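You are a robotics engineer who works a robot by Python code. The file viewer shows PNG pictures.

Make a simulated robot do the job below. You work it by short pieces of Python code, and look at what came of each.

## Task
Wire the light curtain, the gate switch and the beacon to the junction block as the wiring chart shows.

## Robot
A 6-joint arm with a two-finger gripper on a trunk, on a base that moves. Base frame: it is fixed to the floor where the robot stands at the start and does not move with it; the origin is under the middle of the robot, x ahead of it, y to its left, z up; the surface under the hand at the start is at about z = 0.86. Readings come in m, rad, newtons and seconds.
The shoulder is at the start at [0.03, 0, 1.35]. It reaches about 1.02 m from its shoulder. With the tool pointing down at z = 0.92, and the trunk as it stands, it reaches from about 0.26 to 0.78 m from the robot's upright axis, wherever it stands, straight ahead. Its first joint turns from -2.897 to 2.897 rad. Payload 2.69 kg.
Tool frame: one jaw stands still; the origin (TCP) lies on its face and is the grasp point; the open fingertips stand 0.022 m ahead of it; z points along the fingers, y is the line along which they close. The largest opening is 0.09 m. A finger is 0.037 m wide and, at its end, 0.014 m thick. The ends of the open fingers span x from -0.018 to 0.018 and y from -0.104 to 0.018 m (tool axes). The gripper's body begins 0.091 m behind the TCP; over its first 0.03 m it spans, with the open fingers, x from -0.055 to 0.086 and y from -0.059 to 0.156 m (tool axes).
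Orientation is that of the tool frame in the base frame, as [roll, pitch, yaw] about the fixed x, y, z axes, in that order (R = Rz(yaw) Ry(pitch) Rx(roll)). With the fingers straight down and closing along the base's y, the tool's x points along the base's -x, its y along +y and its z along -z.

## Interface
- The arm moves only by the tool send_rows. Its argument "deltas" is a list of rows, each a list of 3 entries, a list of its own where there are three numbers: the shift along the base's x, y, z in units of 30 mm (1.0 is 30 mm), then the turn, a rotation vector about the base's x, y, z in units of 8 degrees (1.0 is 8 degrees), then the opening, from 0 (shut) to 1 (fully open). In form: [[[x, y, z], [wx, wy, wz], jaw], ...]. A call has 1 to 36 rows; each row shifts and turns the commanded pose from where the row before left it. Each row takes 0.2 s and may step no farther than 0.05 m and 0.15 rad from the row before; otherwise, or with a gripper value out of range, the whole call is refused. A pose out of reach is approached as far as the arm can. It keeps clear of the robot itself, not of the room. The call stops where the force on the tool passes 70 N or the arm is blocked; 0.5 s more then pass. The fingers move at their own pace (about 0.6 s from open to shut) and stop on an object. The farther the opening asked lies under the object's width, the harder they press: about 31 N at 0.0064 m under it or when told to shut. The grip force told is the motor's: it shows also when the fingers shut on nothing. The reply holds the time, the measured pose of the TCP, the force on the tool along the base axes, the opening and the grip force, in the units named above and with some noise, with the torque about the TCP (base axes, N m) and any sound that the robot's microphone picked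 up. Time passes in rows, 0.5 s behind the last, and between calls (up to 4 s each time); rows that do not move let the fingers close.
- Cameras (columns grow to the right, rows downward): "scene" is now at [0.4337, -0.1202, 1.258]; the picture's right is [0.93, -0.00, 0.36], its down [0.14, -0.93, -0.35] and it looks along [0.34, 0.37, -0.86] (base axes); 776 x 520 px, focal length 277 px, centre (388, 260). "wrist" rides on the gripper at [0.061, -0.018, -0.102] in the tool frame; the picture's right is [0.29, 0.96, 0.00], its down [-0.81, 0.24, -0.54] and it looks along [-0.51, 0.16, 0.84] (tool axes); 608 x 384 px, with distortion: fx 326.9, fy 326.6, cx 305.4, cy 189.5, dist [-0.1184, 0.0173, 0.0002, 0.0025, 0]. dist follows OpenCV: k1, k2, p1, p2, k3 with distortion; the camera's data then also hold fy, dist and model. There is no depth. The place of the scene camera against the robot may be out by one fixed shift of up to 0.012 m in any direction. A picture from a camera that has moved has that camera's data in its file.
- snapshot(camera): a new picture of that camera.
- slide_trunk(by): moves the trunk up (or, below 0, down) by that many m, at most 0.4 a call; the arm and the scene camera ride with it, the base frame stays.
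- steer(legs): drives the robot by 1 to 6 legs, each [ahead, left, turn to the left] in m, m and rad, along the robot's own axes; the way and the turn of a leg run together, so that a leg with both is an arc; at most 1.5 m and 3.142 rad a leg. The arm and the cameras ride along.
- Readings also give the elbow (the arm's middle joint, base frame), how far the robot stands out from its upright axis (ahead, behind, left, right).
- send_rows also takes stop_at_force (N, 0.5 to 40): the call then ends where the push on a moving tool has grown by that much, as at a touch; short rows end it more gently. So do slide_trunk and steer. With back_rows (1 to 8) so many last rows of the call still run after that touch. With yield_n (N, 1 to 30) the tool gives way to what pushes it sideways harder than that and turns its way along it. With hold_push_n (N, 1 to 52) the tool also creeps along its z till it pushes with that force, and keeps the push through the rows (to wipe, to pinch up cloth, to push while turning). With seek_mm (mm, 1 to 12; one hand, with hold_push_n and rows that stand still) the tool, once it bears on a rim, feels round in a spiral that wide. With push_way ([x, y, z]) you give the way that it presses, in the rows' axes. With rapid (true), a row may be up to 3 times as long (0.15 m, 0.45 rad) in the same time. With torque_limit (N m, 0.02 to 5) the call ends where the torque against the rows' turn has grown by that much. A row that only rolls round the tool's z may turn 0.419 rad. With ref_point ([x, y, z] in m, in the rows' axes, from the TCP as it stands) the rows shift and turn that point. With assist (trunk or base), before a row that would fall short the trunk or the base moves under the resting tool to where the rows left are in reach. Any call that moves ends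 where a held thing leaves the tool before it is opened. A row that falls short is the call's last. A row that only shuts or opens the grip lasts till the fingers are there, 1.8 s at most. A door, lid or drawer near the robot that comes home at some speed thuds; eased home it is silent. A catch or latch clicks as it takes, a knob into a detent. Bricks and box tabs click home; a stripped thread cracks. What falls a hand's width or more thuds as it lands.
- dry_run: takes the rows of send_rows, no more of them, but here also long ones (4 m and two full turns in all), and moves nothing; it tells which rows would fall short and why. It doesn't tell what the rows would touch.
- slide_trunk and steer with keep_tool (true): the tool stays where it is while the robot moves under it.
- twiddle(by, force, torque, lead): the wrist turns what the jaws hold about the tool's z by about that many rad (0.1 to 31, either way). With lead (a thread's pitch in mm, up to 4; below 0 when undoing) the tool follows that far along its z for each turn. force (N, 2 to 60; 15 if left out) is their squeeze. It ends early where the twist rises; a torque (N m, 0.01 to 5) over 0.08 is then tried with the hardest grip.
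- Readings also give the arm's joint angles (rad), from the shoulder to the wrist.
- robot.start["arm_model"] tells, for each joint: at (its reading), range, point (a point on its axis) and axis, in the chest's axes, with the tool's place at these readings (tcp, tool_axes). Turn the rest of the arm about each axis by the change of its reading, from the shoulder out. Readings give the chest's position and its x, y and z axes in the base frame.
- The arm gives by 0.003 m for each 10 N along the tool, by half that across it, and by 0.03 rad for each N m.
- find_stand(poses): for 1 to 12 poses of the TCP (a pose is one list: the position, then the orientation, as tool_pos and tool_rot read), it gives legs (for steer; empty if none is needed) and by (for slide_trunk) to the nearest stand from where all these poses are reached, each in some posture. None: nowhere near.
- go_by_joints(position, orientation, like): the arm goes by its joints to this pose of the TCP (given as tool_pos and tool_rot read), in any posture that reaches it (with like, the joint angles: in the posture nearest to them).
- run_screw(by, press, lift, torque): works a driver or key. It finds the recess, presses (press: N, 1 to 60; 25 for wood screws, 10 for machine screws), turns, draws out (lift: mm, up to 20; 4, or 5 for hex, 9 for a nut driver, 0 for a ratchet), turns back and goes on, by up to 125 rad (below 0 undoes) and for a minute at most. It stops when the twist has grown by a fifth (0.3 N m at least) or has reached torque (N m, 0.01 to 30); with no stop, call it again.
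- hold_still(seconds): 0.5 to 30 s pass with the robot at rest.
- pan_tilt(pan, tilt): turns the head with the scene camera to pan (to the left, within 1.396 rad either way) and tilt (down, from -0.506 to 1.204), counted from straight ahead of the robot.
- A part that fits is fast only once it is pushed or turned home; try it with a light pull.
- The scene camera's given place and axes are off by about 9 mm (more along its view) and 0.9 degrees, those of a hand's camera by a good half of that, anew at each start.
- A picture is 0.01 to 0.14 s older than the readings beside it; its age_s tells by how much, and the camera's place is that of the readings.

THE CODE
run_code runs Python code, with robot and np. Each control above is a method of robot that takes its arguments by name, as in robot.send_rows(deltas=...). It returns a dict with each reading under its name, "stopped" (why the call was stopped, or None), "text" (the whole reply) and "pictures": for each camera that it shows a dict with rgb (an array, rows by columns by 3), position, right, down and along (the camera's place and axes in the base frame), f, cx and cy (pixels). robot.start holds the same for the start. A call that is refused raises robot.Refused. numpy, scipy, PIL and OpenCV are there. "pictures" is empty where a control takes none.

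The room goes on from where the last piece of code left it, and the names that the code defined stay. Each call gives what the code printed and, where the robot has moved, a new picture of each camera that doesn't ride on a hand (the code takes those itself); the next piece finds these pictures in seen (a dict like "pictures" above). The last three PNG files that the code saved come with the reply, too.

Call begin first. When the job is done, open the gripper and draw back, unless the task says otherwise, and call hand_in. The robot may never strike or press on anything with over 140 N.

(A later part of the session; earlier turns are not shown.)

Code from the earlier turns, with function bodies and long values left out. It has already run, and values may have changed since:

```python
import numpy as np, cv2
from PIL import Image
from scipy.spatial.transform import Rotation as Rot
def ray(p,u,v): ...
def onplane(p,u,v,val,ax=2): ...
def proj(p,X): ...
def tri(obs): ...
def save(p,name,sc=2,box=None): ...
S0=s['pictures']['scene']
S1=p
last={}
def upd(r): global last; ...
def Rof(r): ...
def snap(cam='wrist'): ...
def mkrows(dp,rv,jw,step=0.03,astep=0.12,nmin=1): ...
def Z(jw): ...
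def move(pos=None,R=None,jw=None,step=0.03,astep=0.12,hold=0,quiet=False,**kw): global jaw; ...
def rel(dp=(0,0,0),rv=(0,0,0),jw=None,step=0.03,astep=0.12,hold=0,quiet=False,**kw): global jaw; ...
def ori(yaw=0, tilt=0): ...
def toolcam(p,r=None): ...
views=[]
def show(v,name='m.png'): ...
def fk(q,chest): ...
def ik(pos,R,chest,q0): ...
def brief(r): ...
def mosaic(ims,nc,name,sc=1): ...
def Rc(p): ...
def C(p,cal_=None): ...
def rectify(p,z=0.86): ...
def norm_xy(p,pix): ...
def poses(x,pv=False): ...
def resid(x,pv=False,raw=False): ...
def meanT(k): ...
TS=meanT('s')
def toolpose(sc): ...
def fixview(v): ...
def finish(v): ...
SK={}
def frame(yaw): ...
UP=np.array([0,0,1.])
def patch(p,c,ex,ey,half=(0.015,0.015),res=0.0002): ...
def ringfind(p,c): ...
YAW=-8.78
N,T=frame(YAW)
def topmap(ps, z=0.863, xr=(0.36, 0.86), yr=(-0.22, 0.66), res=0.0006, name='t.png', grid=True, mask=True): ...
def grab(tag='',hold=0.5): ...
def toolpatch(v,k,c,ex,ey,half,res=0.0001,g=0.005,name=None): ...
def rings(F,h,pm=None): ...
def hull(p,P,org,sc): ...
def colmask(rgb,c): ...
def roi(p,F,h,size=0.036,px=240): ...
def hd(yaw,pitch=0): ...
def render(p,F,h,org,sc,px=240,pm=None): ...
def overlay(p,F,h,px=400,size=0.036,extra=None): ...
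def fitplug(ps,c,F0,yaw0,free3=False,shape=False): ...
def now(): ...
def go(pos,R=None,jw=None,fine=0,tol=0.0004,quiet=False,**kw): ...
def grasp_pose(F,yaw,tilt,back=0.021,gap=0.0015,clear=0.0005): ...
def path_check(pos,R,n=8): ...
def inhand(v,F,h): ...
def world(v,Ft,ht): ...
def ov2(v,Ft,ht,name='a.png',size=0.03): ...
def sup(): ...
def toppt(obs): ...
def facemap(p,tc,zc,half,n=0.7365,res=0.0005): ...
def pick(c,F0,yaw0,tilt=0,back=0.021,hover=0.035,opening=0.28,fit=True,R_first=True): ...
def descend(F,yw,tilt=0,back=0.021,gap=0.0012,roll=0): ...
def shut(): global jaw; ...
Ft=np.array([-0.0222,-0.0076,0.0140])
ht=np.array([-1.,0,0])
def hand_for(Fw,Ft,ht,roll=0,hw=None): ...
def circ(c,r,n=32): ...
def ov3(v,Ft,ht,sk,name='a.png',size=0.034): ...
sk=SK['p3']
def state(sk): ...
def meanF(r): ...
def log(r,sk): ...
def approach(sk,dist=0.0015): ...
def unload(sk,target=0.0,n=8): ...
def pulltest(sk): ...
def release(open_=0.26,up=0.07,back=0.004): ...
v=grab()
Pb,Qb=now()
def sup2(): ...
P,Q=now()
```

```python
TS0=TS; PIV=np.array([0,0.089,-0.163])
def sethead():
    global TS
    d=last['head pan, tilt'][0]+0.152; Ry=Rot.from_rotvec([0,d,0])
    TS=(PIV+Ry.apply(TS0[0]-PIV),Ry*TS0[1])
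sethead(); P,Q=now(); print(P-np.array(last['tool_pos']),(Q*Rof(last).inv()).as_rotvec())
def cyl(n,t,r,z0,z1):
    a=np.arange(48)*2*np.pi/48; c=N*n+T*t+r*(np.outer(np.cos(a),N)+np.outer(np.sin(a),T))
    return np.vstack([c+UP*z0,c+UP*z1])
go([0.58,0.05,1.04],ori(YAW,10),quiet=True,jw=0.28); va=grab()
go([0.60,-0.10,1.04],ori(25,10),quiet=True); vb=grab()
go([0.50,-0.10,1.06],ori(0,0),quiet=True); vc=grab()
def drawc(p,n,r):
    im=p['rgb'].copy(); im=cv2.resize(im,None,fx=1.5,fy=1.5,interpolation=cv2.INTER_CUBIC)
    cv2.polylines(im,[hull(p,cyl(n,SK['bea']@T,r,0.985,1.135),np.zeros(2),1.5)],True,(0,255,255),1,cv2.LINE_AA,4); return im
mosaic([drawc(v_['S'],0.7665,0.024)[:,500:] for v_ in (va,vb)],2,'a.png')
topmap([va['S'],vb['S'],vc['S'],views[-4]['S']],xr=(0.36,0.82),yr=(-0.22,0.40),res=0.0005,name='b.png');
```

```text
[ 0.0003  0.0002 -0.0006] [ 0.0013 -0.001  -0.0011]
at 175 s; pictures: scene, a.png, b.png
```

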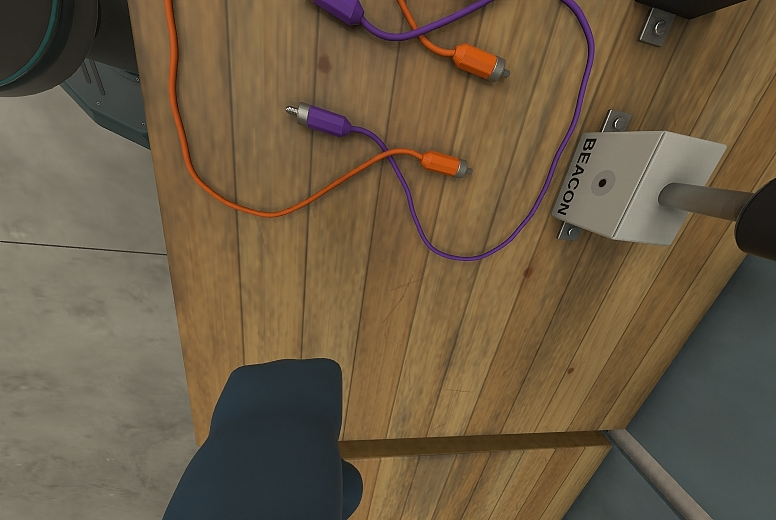

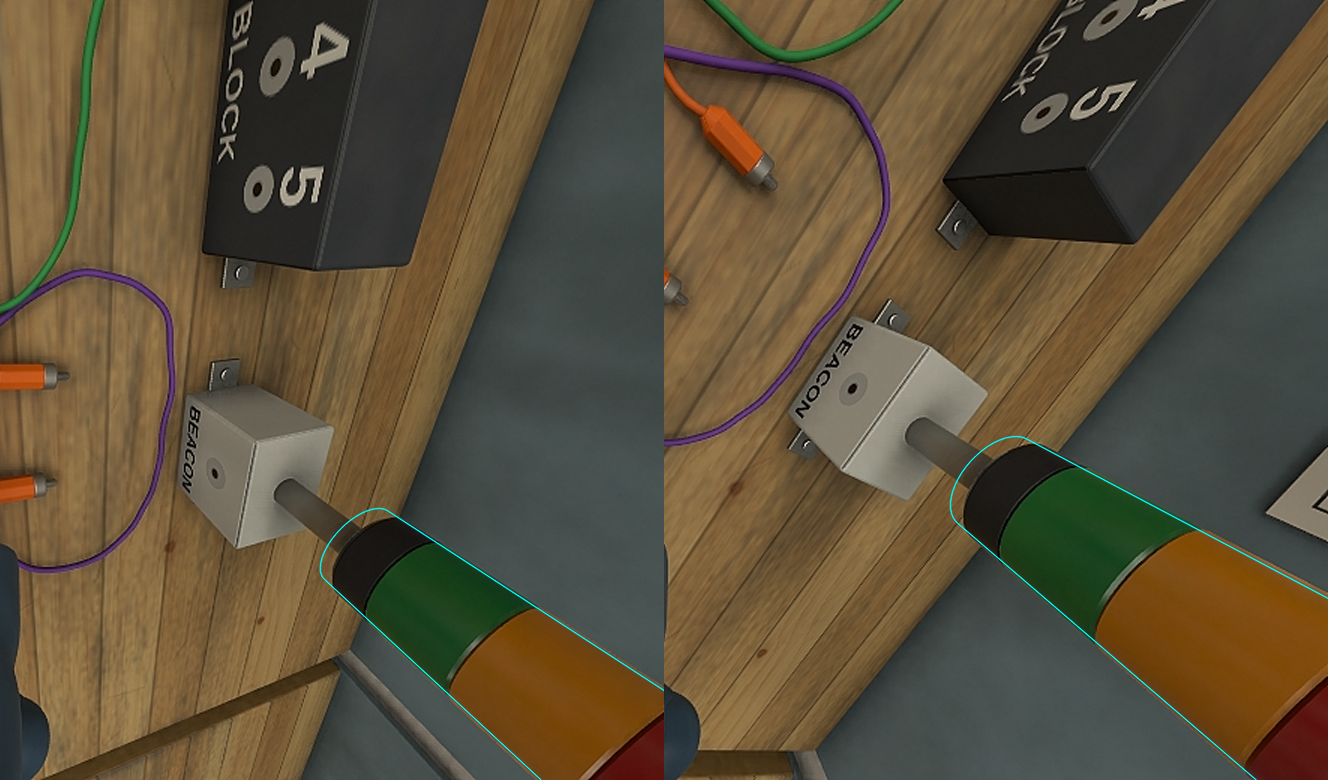

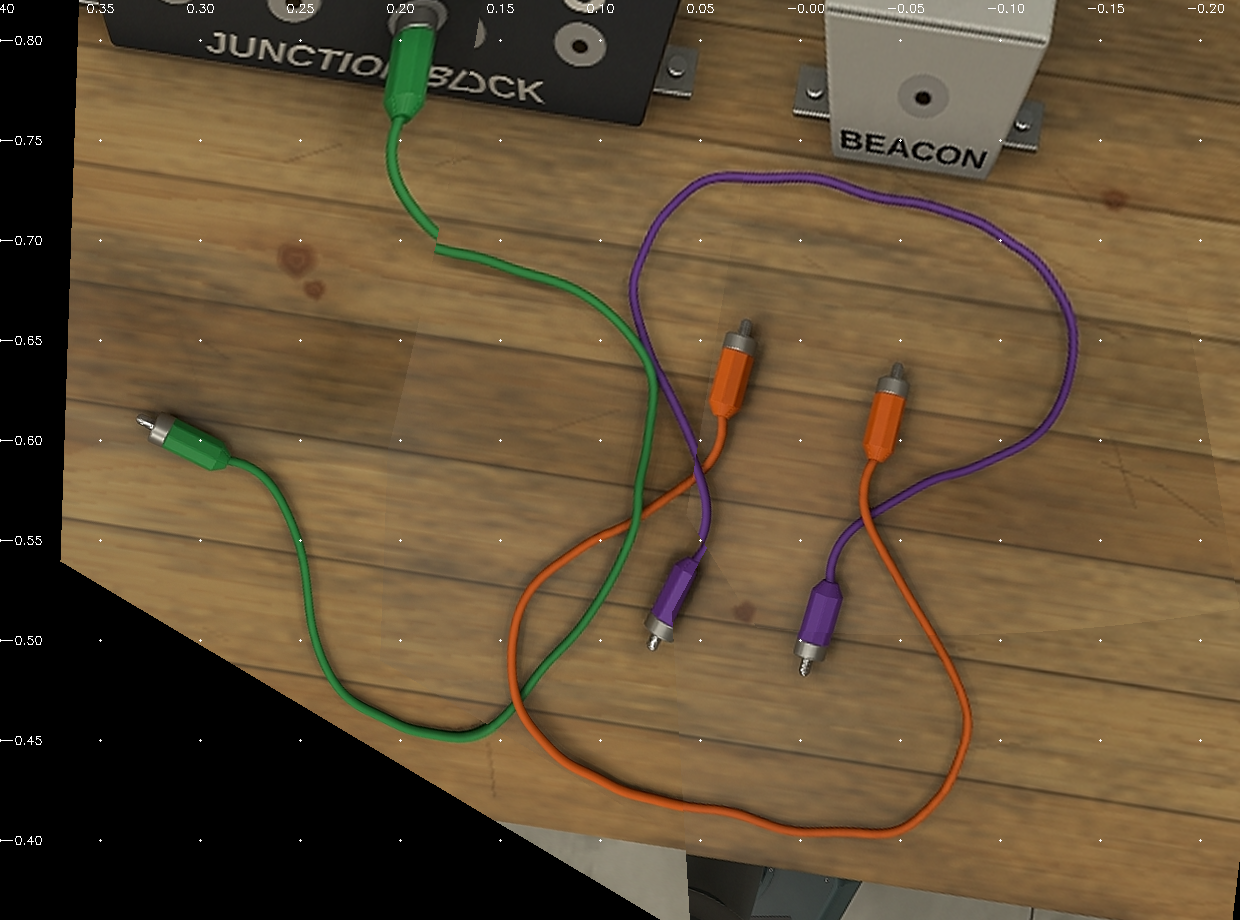

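```python
def ringfind(p,c):
    im=patch(p,c,-T,-UP,(0.02,0.02)); b=im[...,2].astype(np.float32)
    yy,xx=np.mgrid[-60:61,-60:61]*0.2; rr=np.hypot(xx,yy)
    tpl=np.where(rr<3.3,0.,np.where(rr<10.8,1.,0.25)).astype(np.float32)
    if np.median(b[:8,:8])>70: tpl=np.where(rr<3.3,0.,1.).astype(np.float32)
    tpl=cv2.GaussianBlur(tpl,(0,0),2)
    m=cv2.matchTemplate(b,tpl,cv2.TM_CCOEFF_NORMED); _,sc,_,(i,j)=cv2.minMaxLoc(m)
    return c-T*(i-40)*0.0002-UP*(j-40)*0.0002,sc,im
def checksk(vs,names=None):
    out={}
    for n in names or SK:
        ob=[]
        for v in vs:
            for k in 'SW':
                if k not in v: continue
                p=v[k]; uv=proj(p,SK[n])[0]; d=SK[n]-p['position']; h,w=p['rgb'].shape[:2]
                if d@p['along']<0.5*np.linalg.norm(d) or not(20<uv[0]<w-20 and 20<uv[1]<h-20) or d@N<0.3*np.linalg.norm(d): continue
                X,sc,im=ringfind(p,SK[n])
                if sc>0.8: ob.append((k,((X-SK[n])@T*1000).round(1),((X-SK[n])[2]*1000).round(1)))
        if ob: print(n,[(k,float(a),float(b)) for k,a,b in ob])
checksk([dict(S=C(S0)),dict(S=C(S1))]); print('--'); checksk([va,vb,vc])
def drive(x,y):
    b=last['robot x, y, heading']; d=np.array([x-b[0],y-b[1]]); c,s_=np.cos(b[2]),np.sin(b[2])
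    r=upd(robot.steer(legs=[[float(c*d[0]+s_*d[1]),float(-s_*d[0]+c*d[1]),float(-b[2])]])); brief(r); print(r['robot x, y, heading']); return r
go([0.52,0.20,1.04],ori(30,0),quiet=True)
drive(0.04,0.03)
v=grab(); checksk([v])
```

```text
p1 [('S', 0.8, -0.6), ('S', 0.4, -0.4)]
p2 [('S', 0.6, -0.4), ('S', 0.4, -0.4)]
p3 [('S', 0.4, -0.4), ('S', 0.0, -0.4)]
p4 [('S', 0.6, -0.2), ('S', 0.4, -0.2)]
p5 [('S', 0.6, -0.2), ('S', 0.6, -0.2)]
bea [('S', 0.0, -0.2), ('S', 0.2, -0.2)]
gate [('S', 1.0, -0.8), ('S', 0.0, -0.4)]
--
p1 [('W', 0.0, 0.2), ('W', -1.0, 0.8), ('W', -0.2, 0.6)]
p2 [('W', -0.2, 0.4), ('W', -0.4, 0.8)]
p4 [('S', 0.4, 0.0), ('W', -0.2, 0.6)]
p5 [('S', 0.6, -0.2), ('S', 0.4, 0.0)]
bea [('S', 0.2, 0.0), ('S', 0.0, 0.0), ('W', -0.2, 0.4), ('S', 0.2, 0.0)]
gate [('W', -0.2, 0.4)]
t 179.8 pos [0.5149 0.0306 1.0407] rot [-3.141 -0.004 -2.621] F [0.7, -0.8, 0.2] T [0.01, -0.02, -0.01] w 0.0256 ff 0.1 q [-0.0, 0.13, 0.0, 1.87, -0.0, 1.14, -0.52] stopped None
[0.0364, 0.0309, 0.001]
p4 [('S', 0.6, 0.0), ('W', 0.0, 0.6)]
p5 [('S', 0.6, 0.0), ('W', 0.2, 0.4)]
bea [('S', 0.0, 0.2)]
at 180 s; pictures: scene
```

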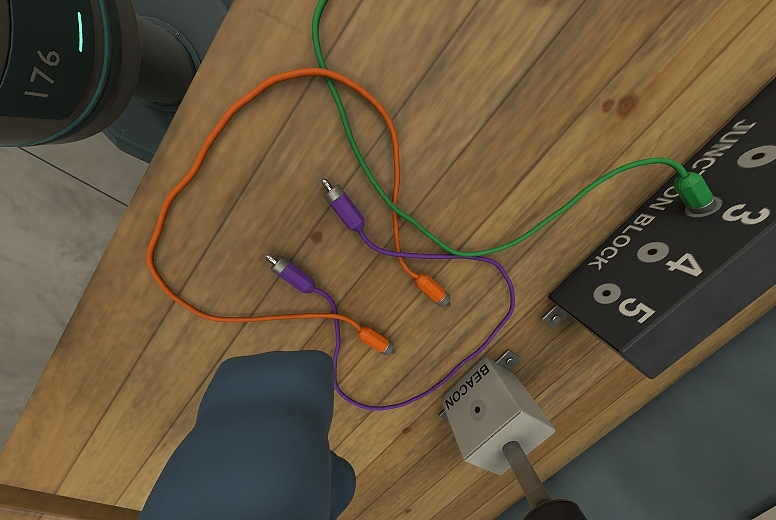

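```python
SK['p4']=SK['p4']+0.0004*T
go([0.52,0.055,0.99],ori(100,0),quiet=True,astep=0.14)
Fp,yp=pick('p',(0.505,0.069),155,back=0.0235,opening=0.24)
brief(last); v=views[-1]; show(v,'a.png')
def footprint(v,F,yw,back=0.0235,op=0.0216,name='b.png'):
    gp,gR=grasp_pose(F,yw,0,back,0.0012)
    xr=(F[0]-0.07,F[0]+0.07); yr=(F[1]-0.08,F[1]+0.08); res=0.0002
    im=topmap([v['S'],v['W']],z=0.863,xr=xr,yr=yr,res=res,name=None)
    for y0,y1 in ((0,0.014),(-op,-op-0.014)):
        P=np.array([gp+gR.apply([x_,y_,0]) for x_,y_ in ((-.018,y0),(.018,y0),(.018,y1),(-.018,y1))])
        cv2.polylines(im,[np.stack([(yr[1]-P[:,1])/res,(xr[1]-P[:,0])/res],1).astype(np.int32)],True,(0,255,255),1)
    Image.fromarray(im).save(name)
footprint(v,Fp,yp)
```

```text
fit [0.5061 0.0725 0.8677] 154.09775182302783
t 185.6 pos [0.5231 0.0499 0.9421] rot [-3.141  0.007 -0.442] F [0.4, -0.4, -0.2] T [-0.04, 0.02, -0.02] w 0.0217 ff 0.2 q [-0.04, 0.25, 0.0, 2.0, 0.0, 0.9, -2.66] stopped None
   > mean force: [0.02, -0.12, 0.29]
at 186 s; pictures: scene, fit.png, a.png, b.png
```

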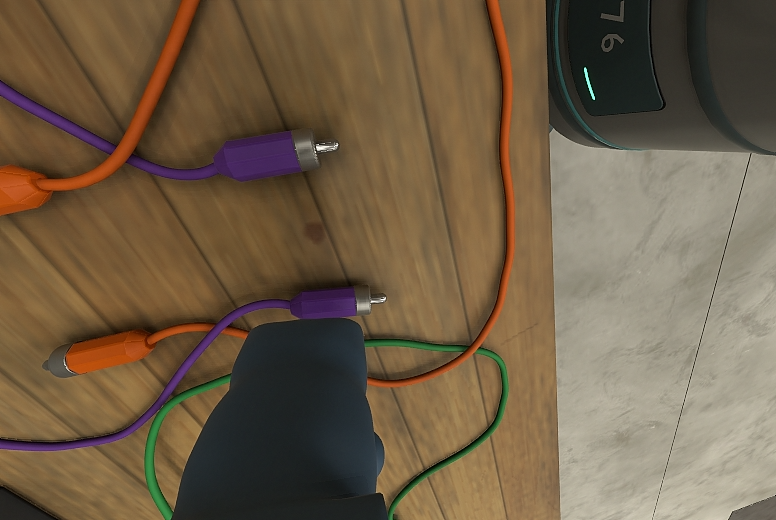

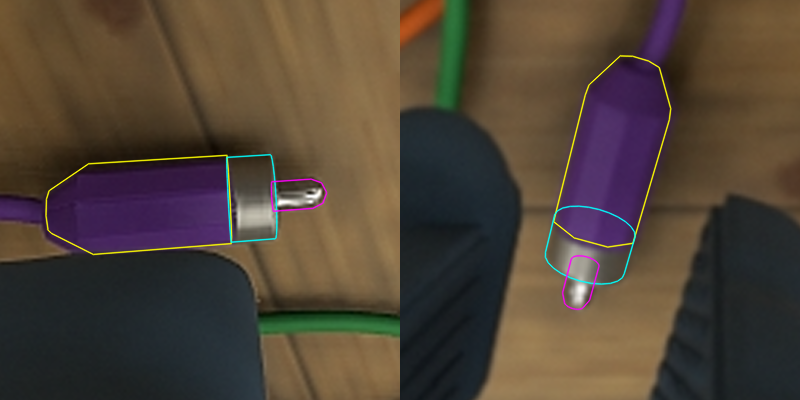

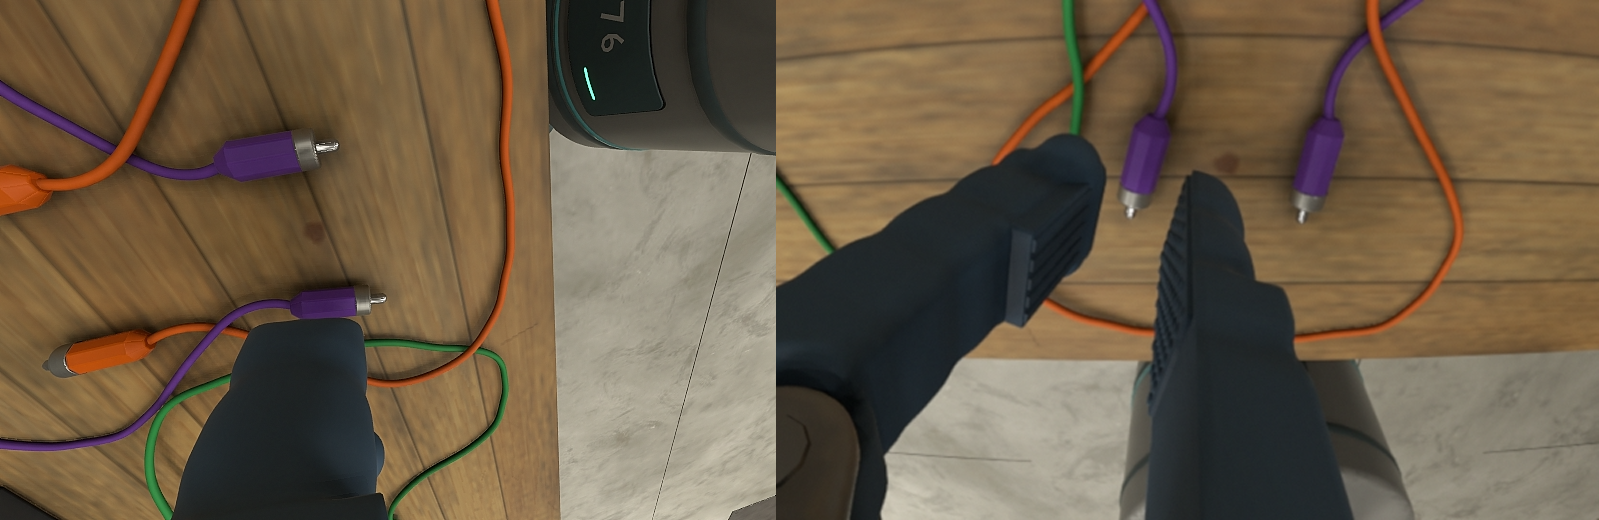

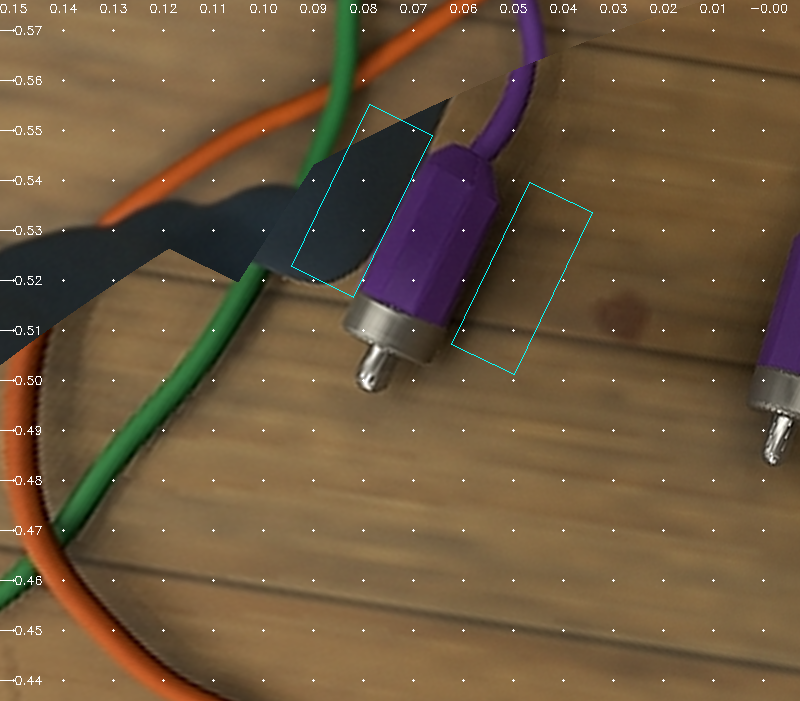

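```python
def grip_and_check(F,yw,lift=0.03):
    global Ft,ht
    shut(); v0=grab()
    rel([0,0,lift],step=0.01,stop_at_force=6)
    v=grab(); Ft,ht=inhand(v0,F,hd(yw)); print('raw',Ft,ht)
    Ft[1]=-0.0076; Ft[2]-=0.0005; ht=np.array([-1.,0,0])
    show(v,'b.png'); ov2(v,Ft,ht,'a.png'); return v
gp,gR=descend(Fp,yp,back=0.0235)
P,Q=now()
if P[2]-gp[2]<0.001: v=grip_and_check(Fp,yp)
else: v=grab(); show(v,'b.png')
```

```text
t 190.2 pos [0.5242 0.0538 0.8861] rot [-3.137 -0.004 -0.457] F [-0.8, 0.6, 0.1] T [0.01, -0.03, 0.01] w 0.0217 ff 0.0 q [-0.05, 0.33, 0.0, 2.06, 0.0, 0.75, -2.64] stopped None
   err mm [ 0.4 -0.5  0.9] deg [ 0.2  -0.14 -0.3 ]
touch [ 0.057  -0.2718 -0.1499]
t 193.7 pos [0.5237 0.0539 0.8819] rot [-3.138 -0.003 -0.457] F [0.4, 0.0, 0.7] T [-0.01, 0.01, -0.01] w 0.0122 ff 30.9 q [-0.05, 0.34, 0.0, 2.06, 0.0, 0.74, -2.64] stopped None
   > mean force: [-0.03, -0.32, 0.59]
t 195.8 pos [0.5251 0.0538 0.9118] rot [-3.138 -0.003 -0.457] F [-0.5, -0.3, 0.5] T [0.01, 0.02, 0.01] w 0.0122 ff 30.7 q [-0.05, 0.3, 0.0, 2.03, 0.0, 0.81, -2.64] stopped None
raw [-0.0241 -0.0087  0.0147] [-1.      0.0051  0.0013]
at 196 s; pictures: scene, b.png, a.png
```

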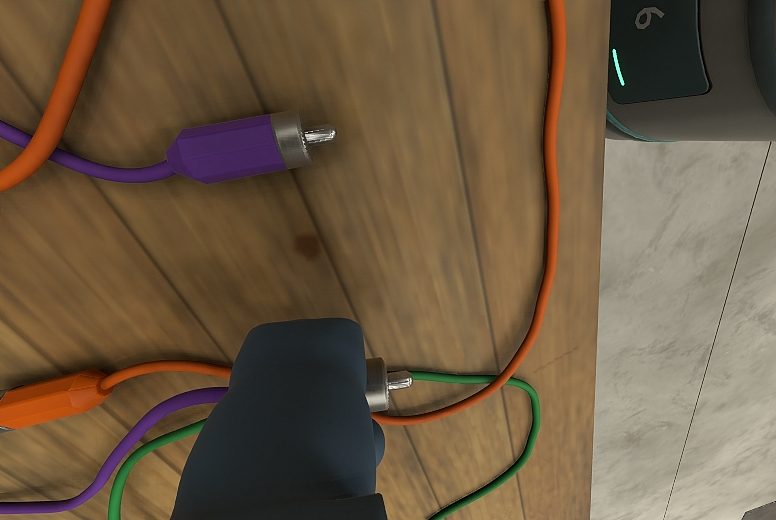

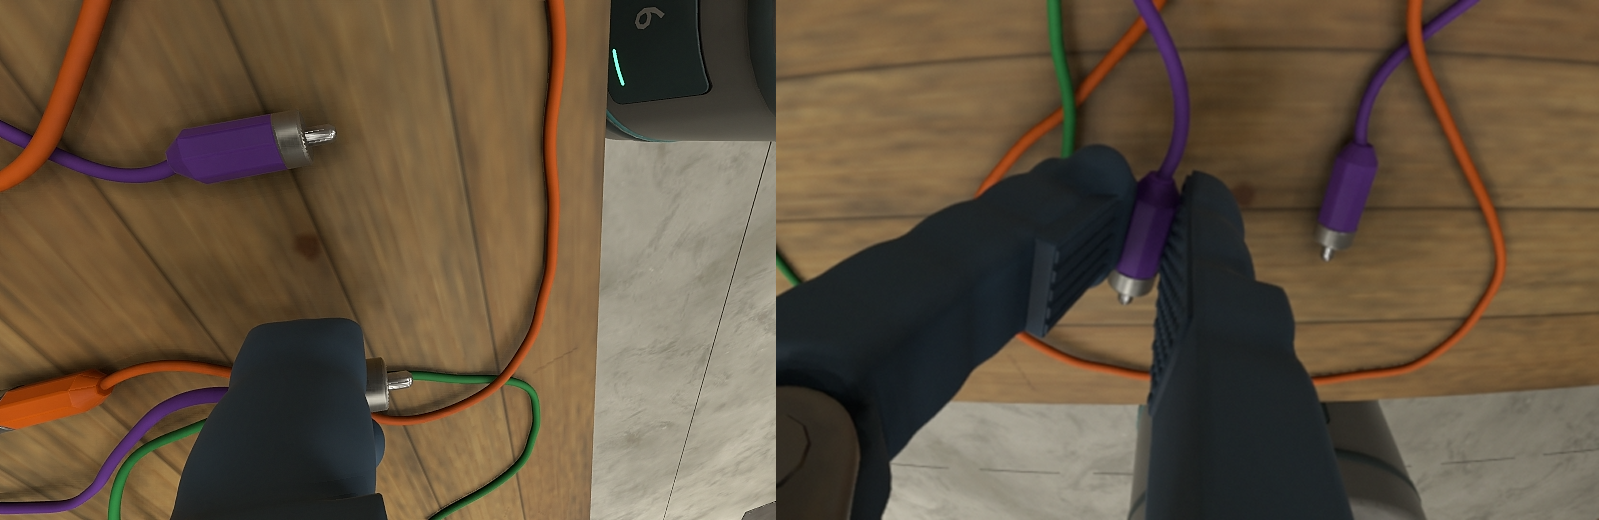

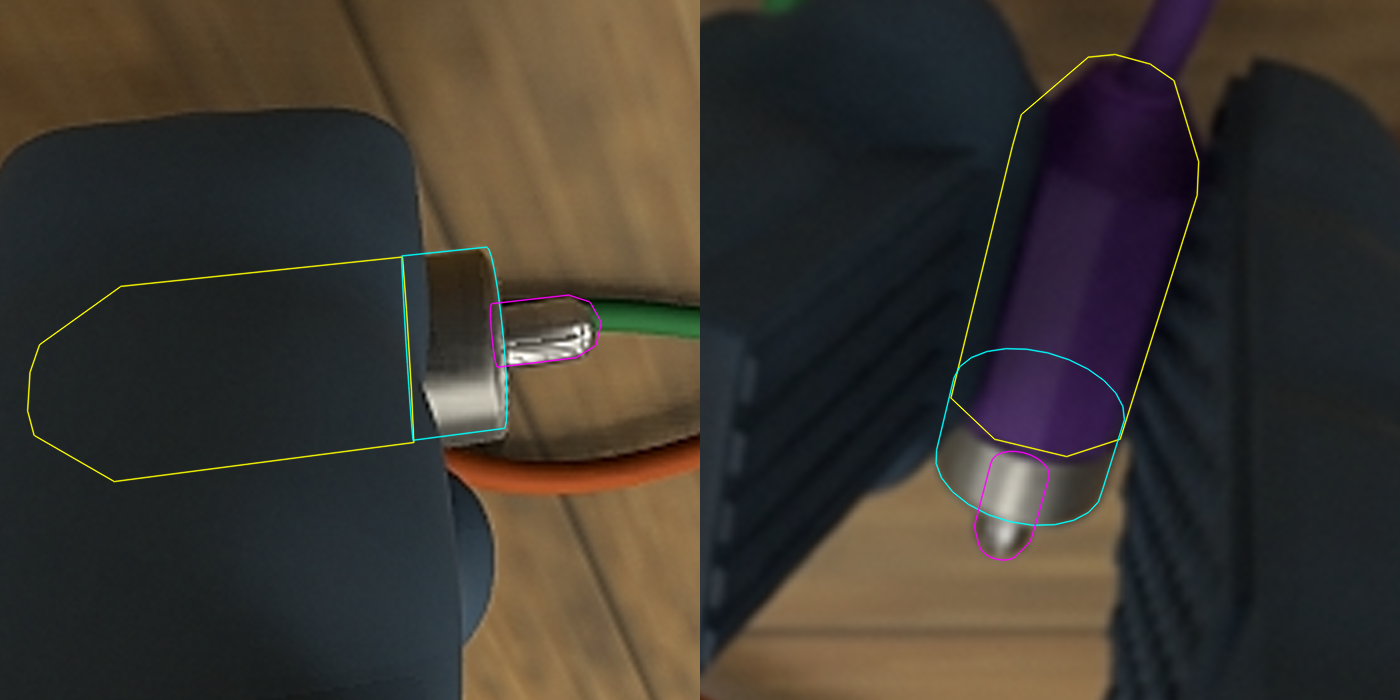

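```python
Ft=np.array([-0.0241,-0.0079,0.0140])
go([0.57,0.07,0.98],ori(140,0),step=0.015,stop_at_force=None) if False else None
go([0.57,0.07,0.98],ori(140,0),step=0.015,quiet=True)
go([0.62,0.12,0.99],ori(65,0),step=0.015,astep=0.1,quiet=True)
go([0.66,0.16,0.97],ori(YAW,0),step=0.015,astep=0.1)
v=grab(); show(v,'b.png')
sk=SK['p4']
p_,R_=hand_for(sk-0.045*N+0.012*UP,Ft,ht); go(p_,R_,step=0.01,stop_at_force=5)
p_,R_=hand_for(sk-0.018*N,Ft,ht); go(p_,R_,fine=2,step=0.01,stop_at_force=5)
v=grab(); show(v,'c.png'); ov3(v,Ft,ht,sk)
```

```text
t 204.0 pos [0.6609 0.1606 0.9702] rot [-3.14  -0.003  2.991] F [-0.5, 0.9, 0.2] T [-0.03, 0.01, 0.01] w 0.0122 ff 31.4 q [-0.22, 0.56, 0.0, 1.43, -0.0, 1.15, 0.37] stopped None
   err mm [1.4 0.8 0.4] deg [-0.15  0.14  0.2 ]
t 207.5 pos [0.7019 0.1789 0.9315] rot [3.138 0.002 2.984] F [-0.7, -0.3, -0.3] T [0.02, 0.02, 0.0] w 0.0122 ff 31.1 q [-0.23, 0.7, 0.0, 1.3, 0.0, 1.14, 0.39] stopped None
   err mm [-0.9 -1.4 -0.5] deg [ 0.18 -0.17 -0.16]
t 210.4 pos [0.7296 0.1772 0.9195] rot [-3.141 -0.002  2.994] F [0.9, 0.2, 0.0] T [-0.01, 0.02, -0.03] w 0.0122 ff 30.8 q [-0.22, 0.78, 0.0, 1.17, 0.0, 1.19, 0.36] stopped None
   err mm [0.5 0.5 0.5] deg [0.06 0.05 0.38]
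tip-socket n,t,z mm [-7.57  0.76  0.33] axis err deg [ 0.36 -0.07]
at 211 s; pictures: scene, b.png, c.png, a.png
```

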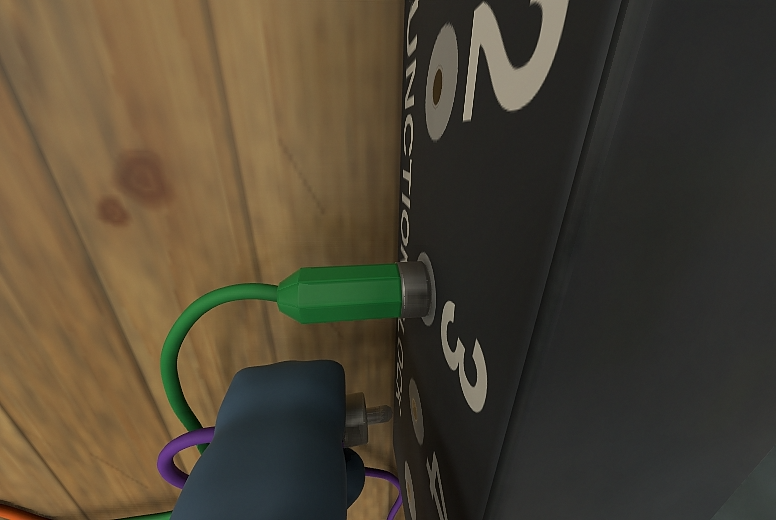

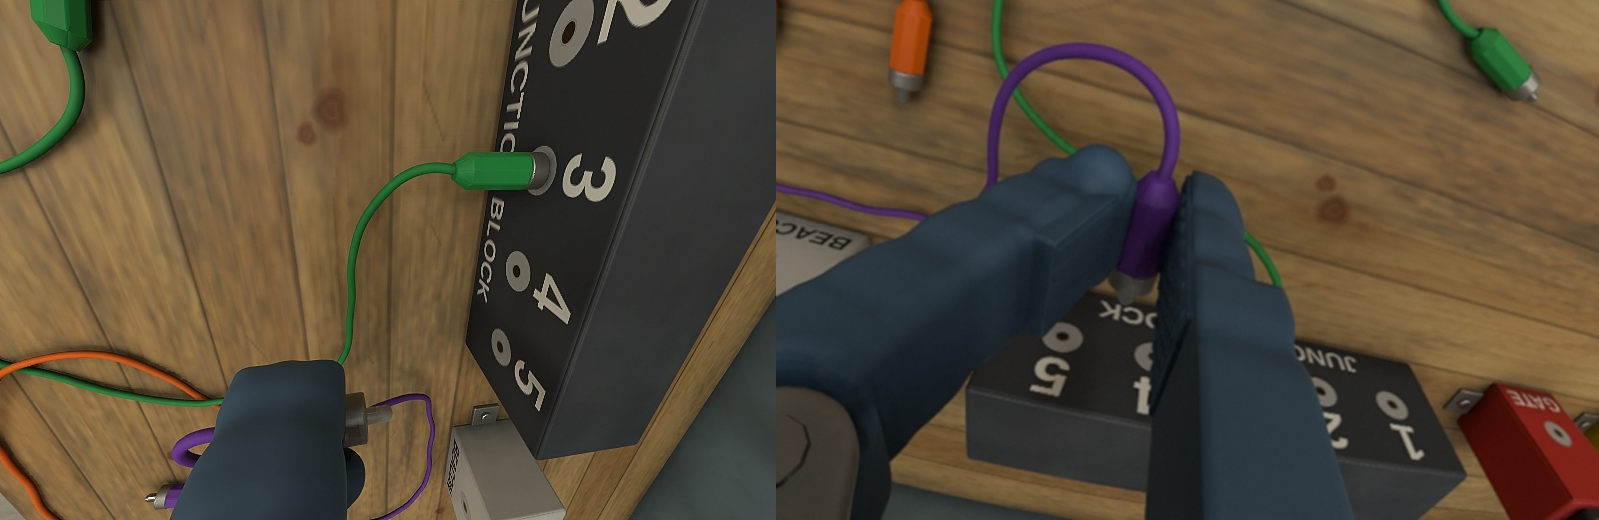

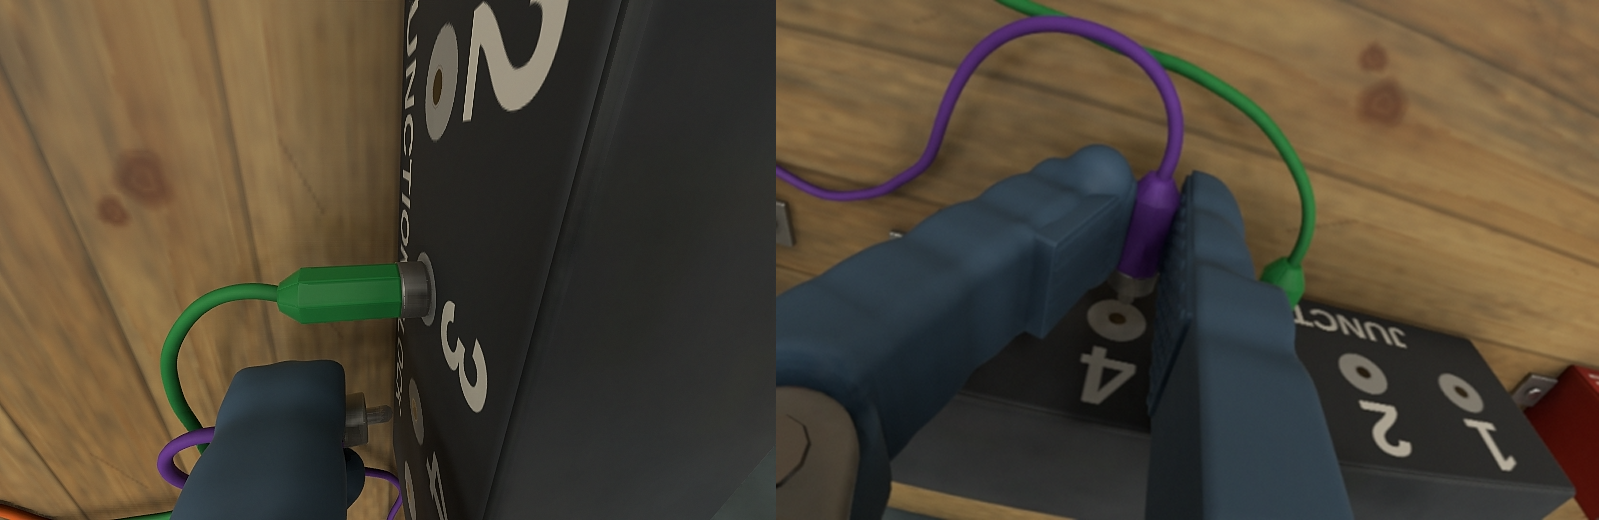

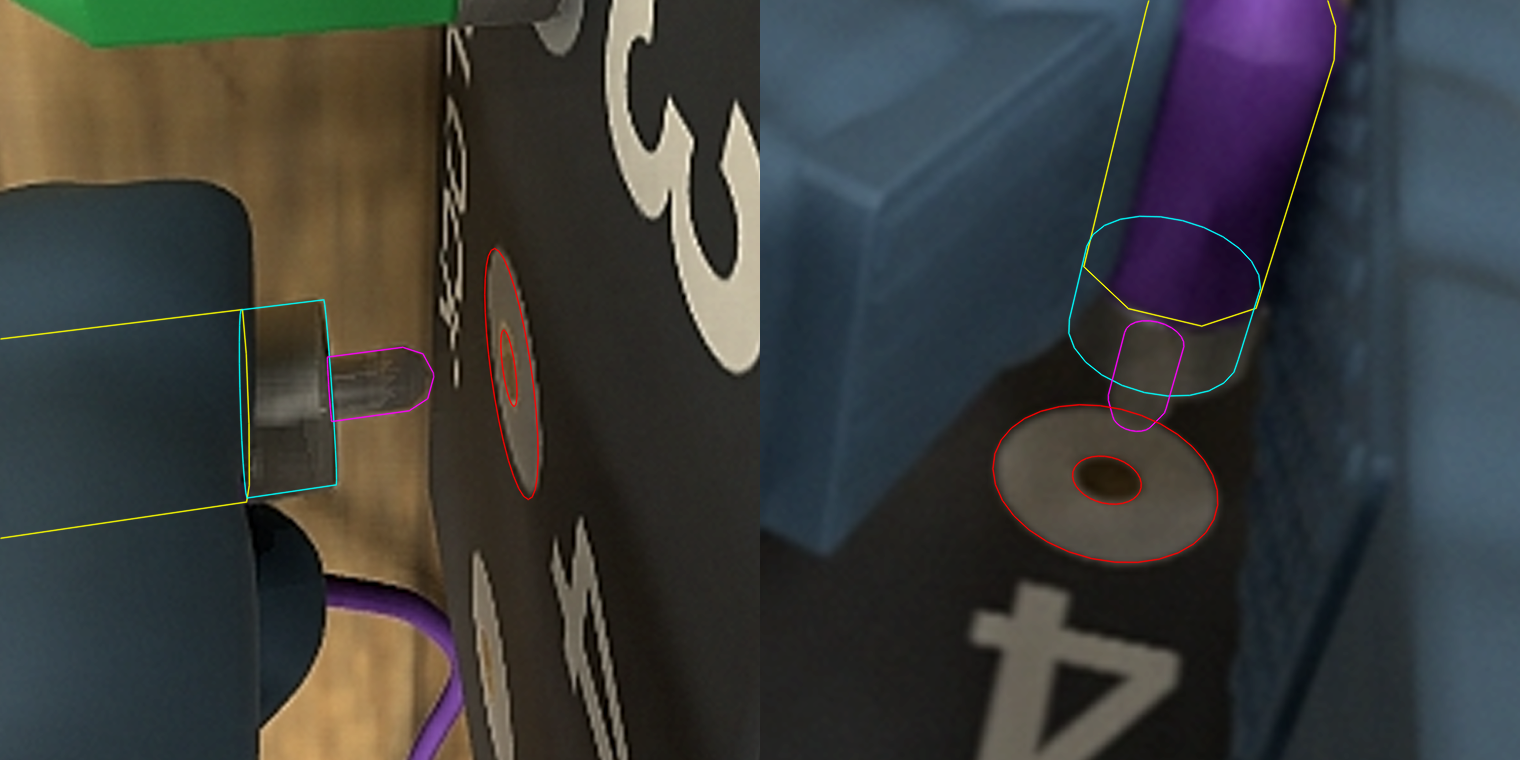

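```python
def insert(sk,fmax=19):
    approach(sk-UP*0.0003)
    snapd=False; f=np.zeros(3)
    for i in range(16):
        lat=(T*(f@T)+UP*f[2])*0.00012
        d=state(sk)[0]
        r=rel(N*(0.002 if d<0.007 else 0.0012)+lat,step=0.001,hold=3,quiet=True,stop_at_force=12); log(r,sk)
        f=meanF(r); d=state(sk)[0]; snapd|=('snap' in r['text'])
        if f@N<-14 and d<0.003: print('BLOCKED'); return False
        if f@N<-fmax: break
    print('snap heard' if snapd else 'no snap',round(d*1000,1)); return snapd
ok=insert(sk)
v=grab(); ov3(v,Ft,ht,None)
if ok: pulltest(sk)
```

```text
tip [-2.3 -0.8 -0.2] F ntz [-0.1  0.1 -0.3] w 0.0122 []
tip [-1.3  0.1  0.3] F ntz [-0.1 -0.2  0.1] w 0.0122 []
tip [-1.3  0.1  0.3] F ntz [-0.1  0.2 -0.2] w 0.0122 []
tip [ 0.3 -0.   0.4] F ntz [-0.2  0.2 -0.2] w 0.0122 []
tip [ 2.  -0.1 -0. ] F ntz [-1.5  0.3 -0.6] w 0.0122 []
tip [ 3.6 -0.  -0. ] F ntz [-3.9  0.3 -0.6] w 0.0122 []
tip [ 5.1 -0.1 -0.1] F ntz [-7.4 -0.5  1.3] w 0.0122 []
tip [ 5.9 -0.  -0.1] F ntz [-9.7 -0.4  1.5] w 0.0122 []
tip [ 9.4 -0.1 -0.2] F ntz [-8.6 -1.  -0.8] w 0.0122 ['heard: snap']
tip [ 9.7 -0.  -0.2] F ntz [-9.3 -0.8 -0.7] w 0.0122 []
tip [10.3 -0.  -0.2] F ntz [-9.8 -0.7 -0.5] w 0.0122 []
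tip [10.4 -0.  -0.2] F ntz [-13.3  -1.1   0.4] w 0.0122 []
tip [10.3 -0.  -0.2] F ntz [-19.5  -0.4   1.1] w 0.0122 []
snap heard 10.3
tip [10.3  0.  -0.2] F ntz [-0.9  0.4  0.3] w 0.0122 []
tip [10.3 -0.  -0.1] F ntz [ 3.3  0.  -0.6] w 0.0122 []
moved under light pull (mm) -0.01
tip [10.4  0.  -0.2] F ntz [ 0.4  0.2 -1. ] w 0.0122 []
at 238 s; pictures: scene, a.png
```

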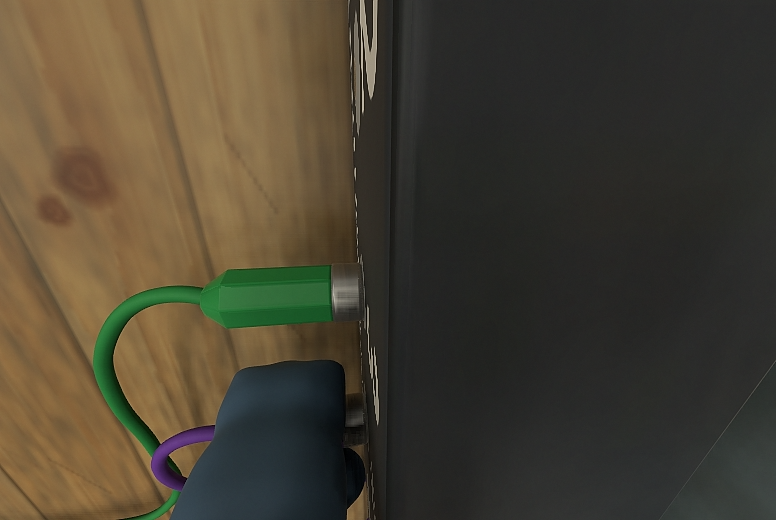

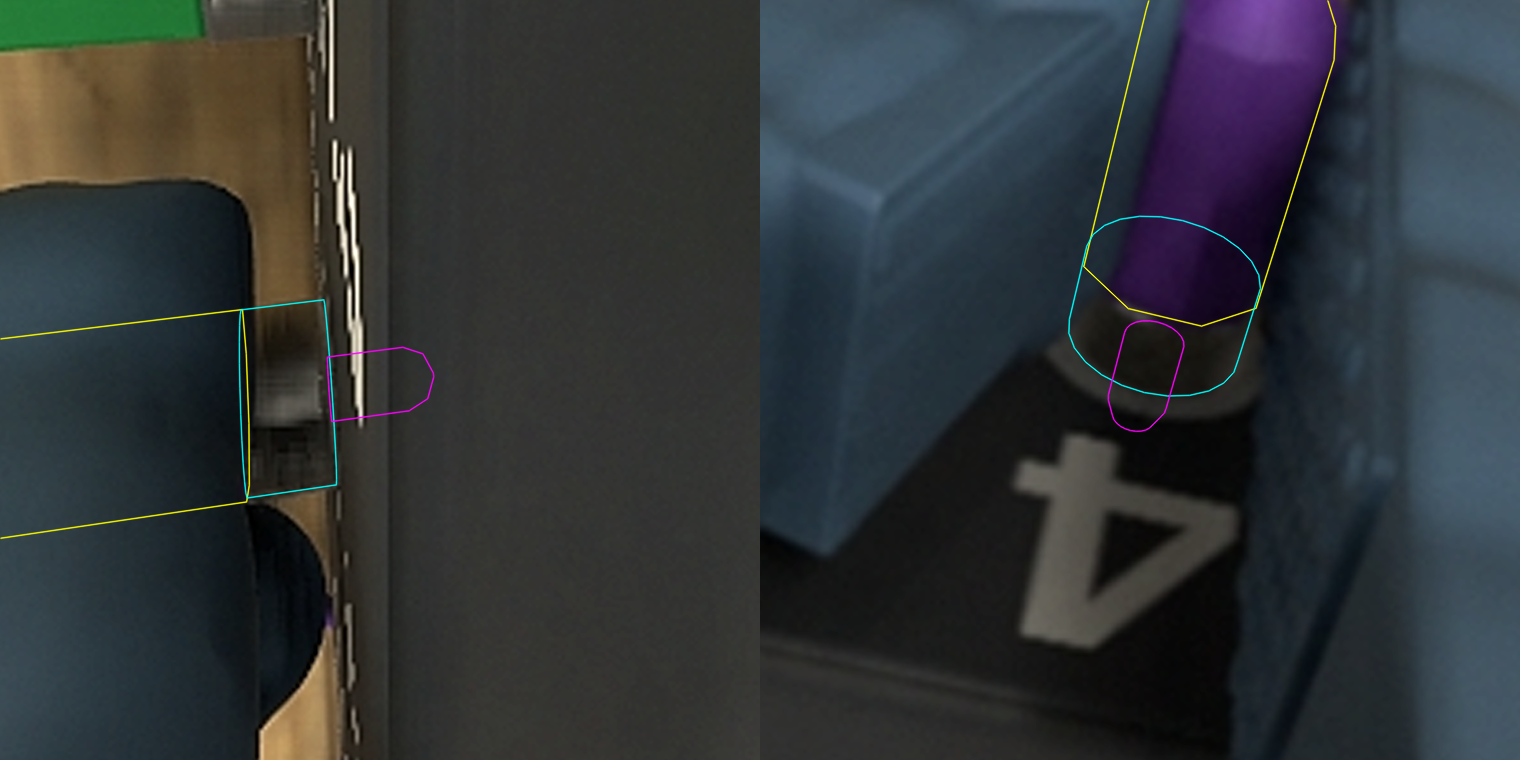

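```python
release(open_=0.24)
def survey(pts,yaw=YAW,z=1.06):
    vs=[]
    for x_,y_ in pts:
        go([x_,y_,z],ori(yaw,0),quiet=True,step=0.04); vs.append(grab())
    return vs
vs=survey([(0.60,0.12),(0.56,-0.06)])
topmap([v_['S'] for v_ in vs],xr=(0.36,0.82),yr=(-0.22,0.40),res=0.0005,name='b.png');
```

```text
t 242.8 pos [0.7326 0.1768 0.989 ] rot [-3.141 -0.002  2.995] F [-0.3, -0.6, -0.7] T [0.02, -0.02, -0.01] w 0.021 ff 0.1 q [-0.22, 0.75, 0.0, 1.04, 0.0, 1.35, 0.36] stopped None
at 247 s; pictures: scene, b.png
```

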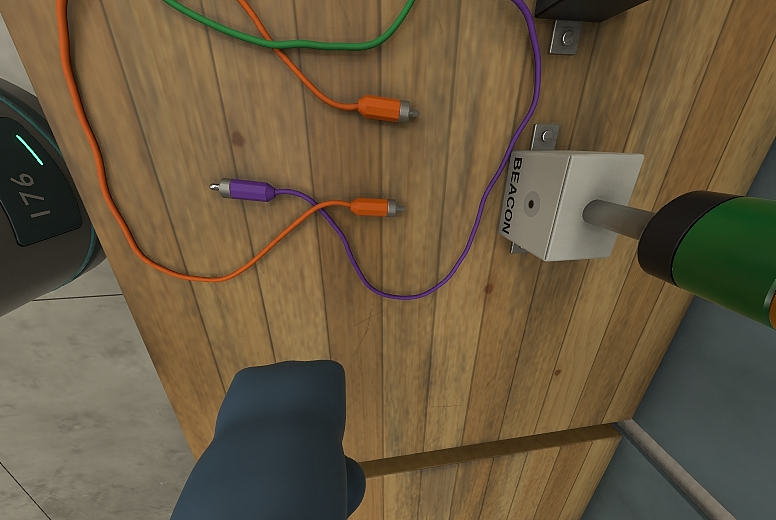

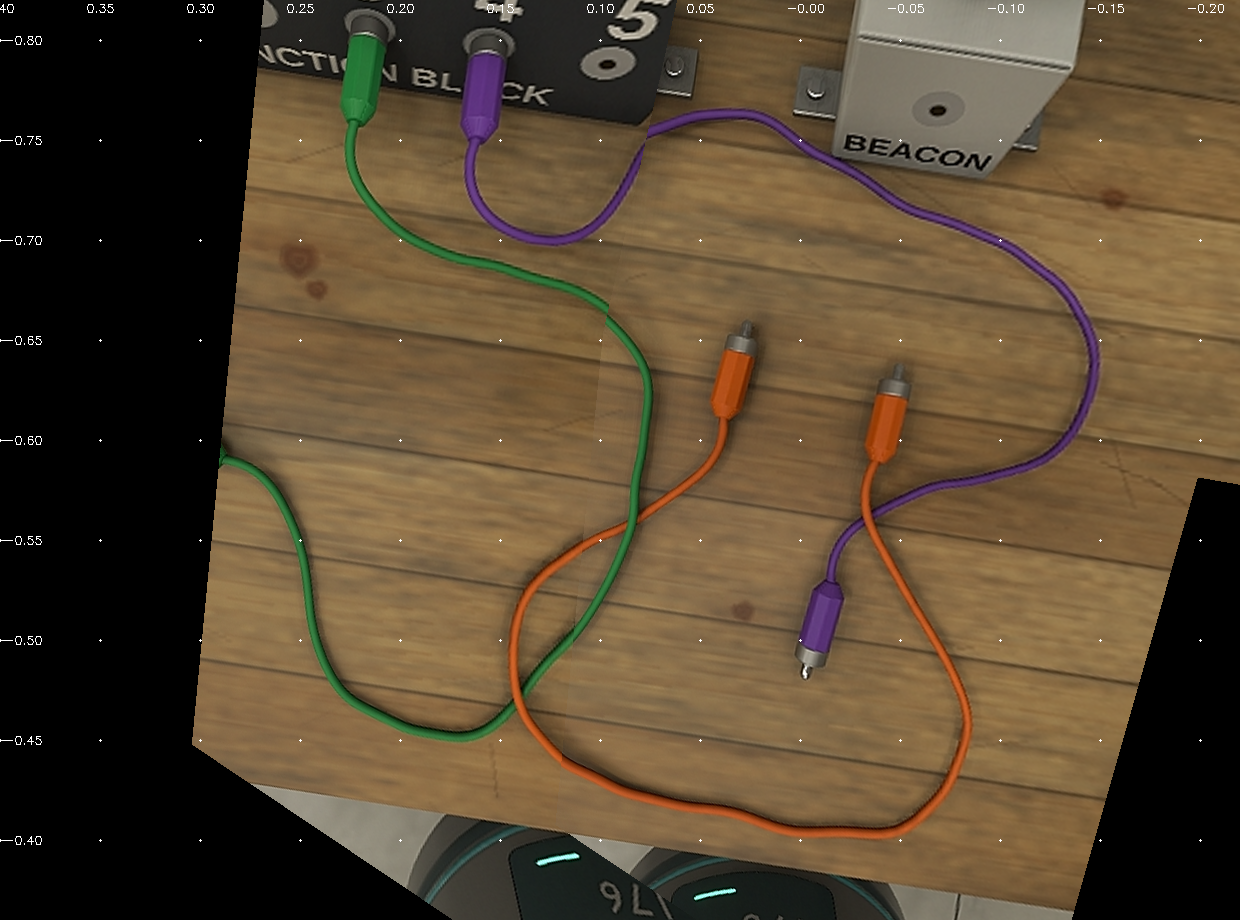

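```python
go([0.55,-0.10,1.04],ori(YAW,0),quiet=True)
drive(0.09,0.30)
Fo,yo=pick('o',(0.628,-0.046),-12,back=0.026,opening=0.26)
brief(last); v=views[-1]; show(v,'a.png'); checksk([v])
```

```text
t 250.4 pos [0.601  0.1688 1.0383] rot [ 3.139 -0.002  2.986] F [0.0, 0.0, -0.3] T [0.01, -0.01, -0.01] w 0.021 ff 0.1 q [0.26, 0.24, 0.0, 1.72, 0.0, 1.17, -0.11] stopped None
[0.0892, 0.3011, -0.004]
fit [ 0.6277 -0.047   0.8677] -14.096377381772715
t 253.1 pos [ 0.6036 -0.031   0.9414] rot [-3.141 -0.002  2.935] F [-0.9, -0.2, 0.5] T [-0.02, 0.01, 0.02] w 0.0237 ff 0.1 q [0.6, 0.53, 0.0, 1.56, 0.0, 1.05, -0.39] stopped None
   > mean force: [-0.15, -0.09, -0.04]
p5 [('W', 0.2, 0.2)]
bea [('S', 0.2, 0.2), ('W', 0.0, 0.2)]
at 253 s; pictures: scene, fit.png, a.png
```

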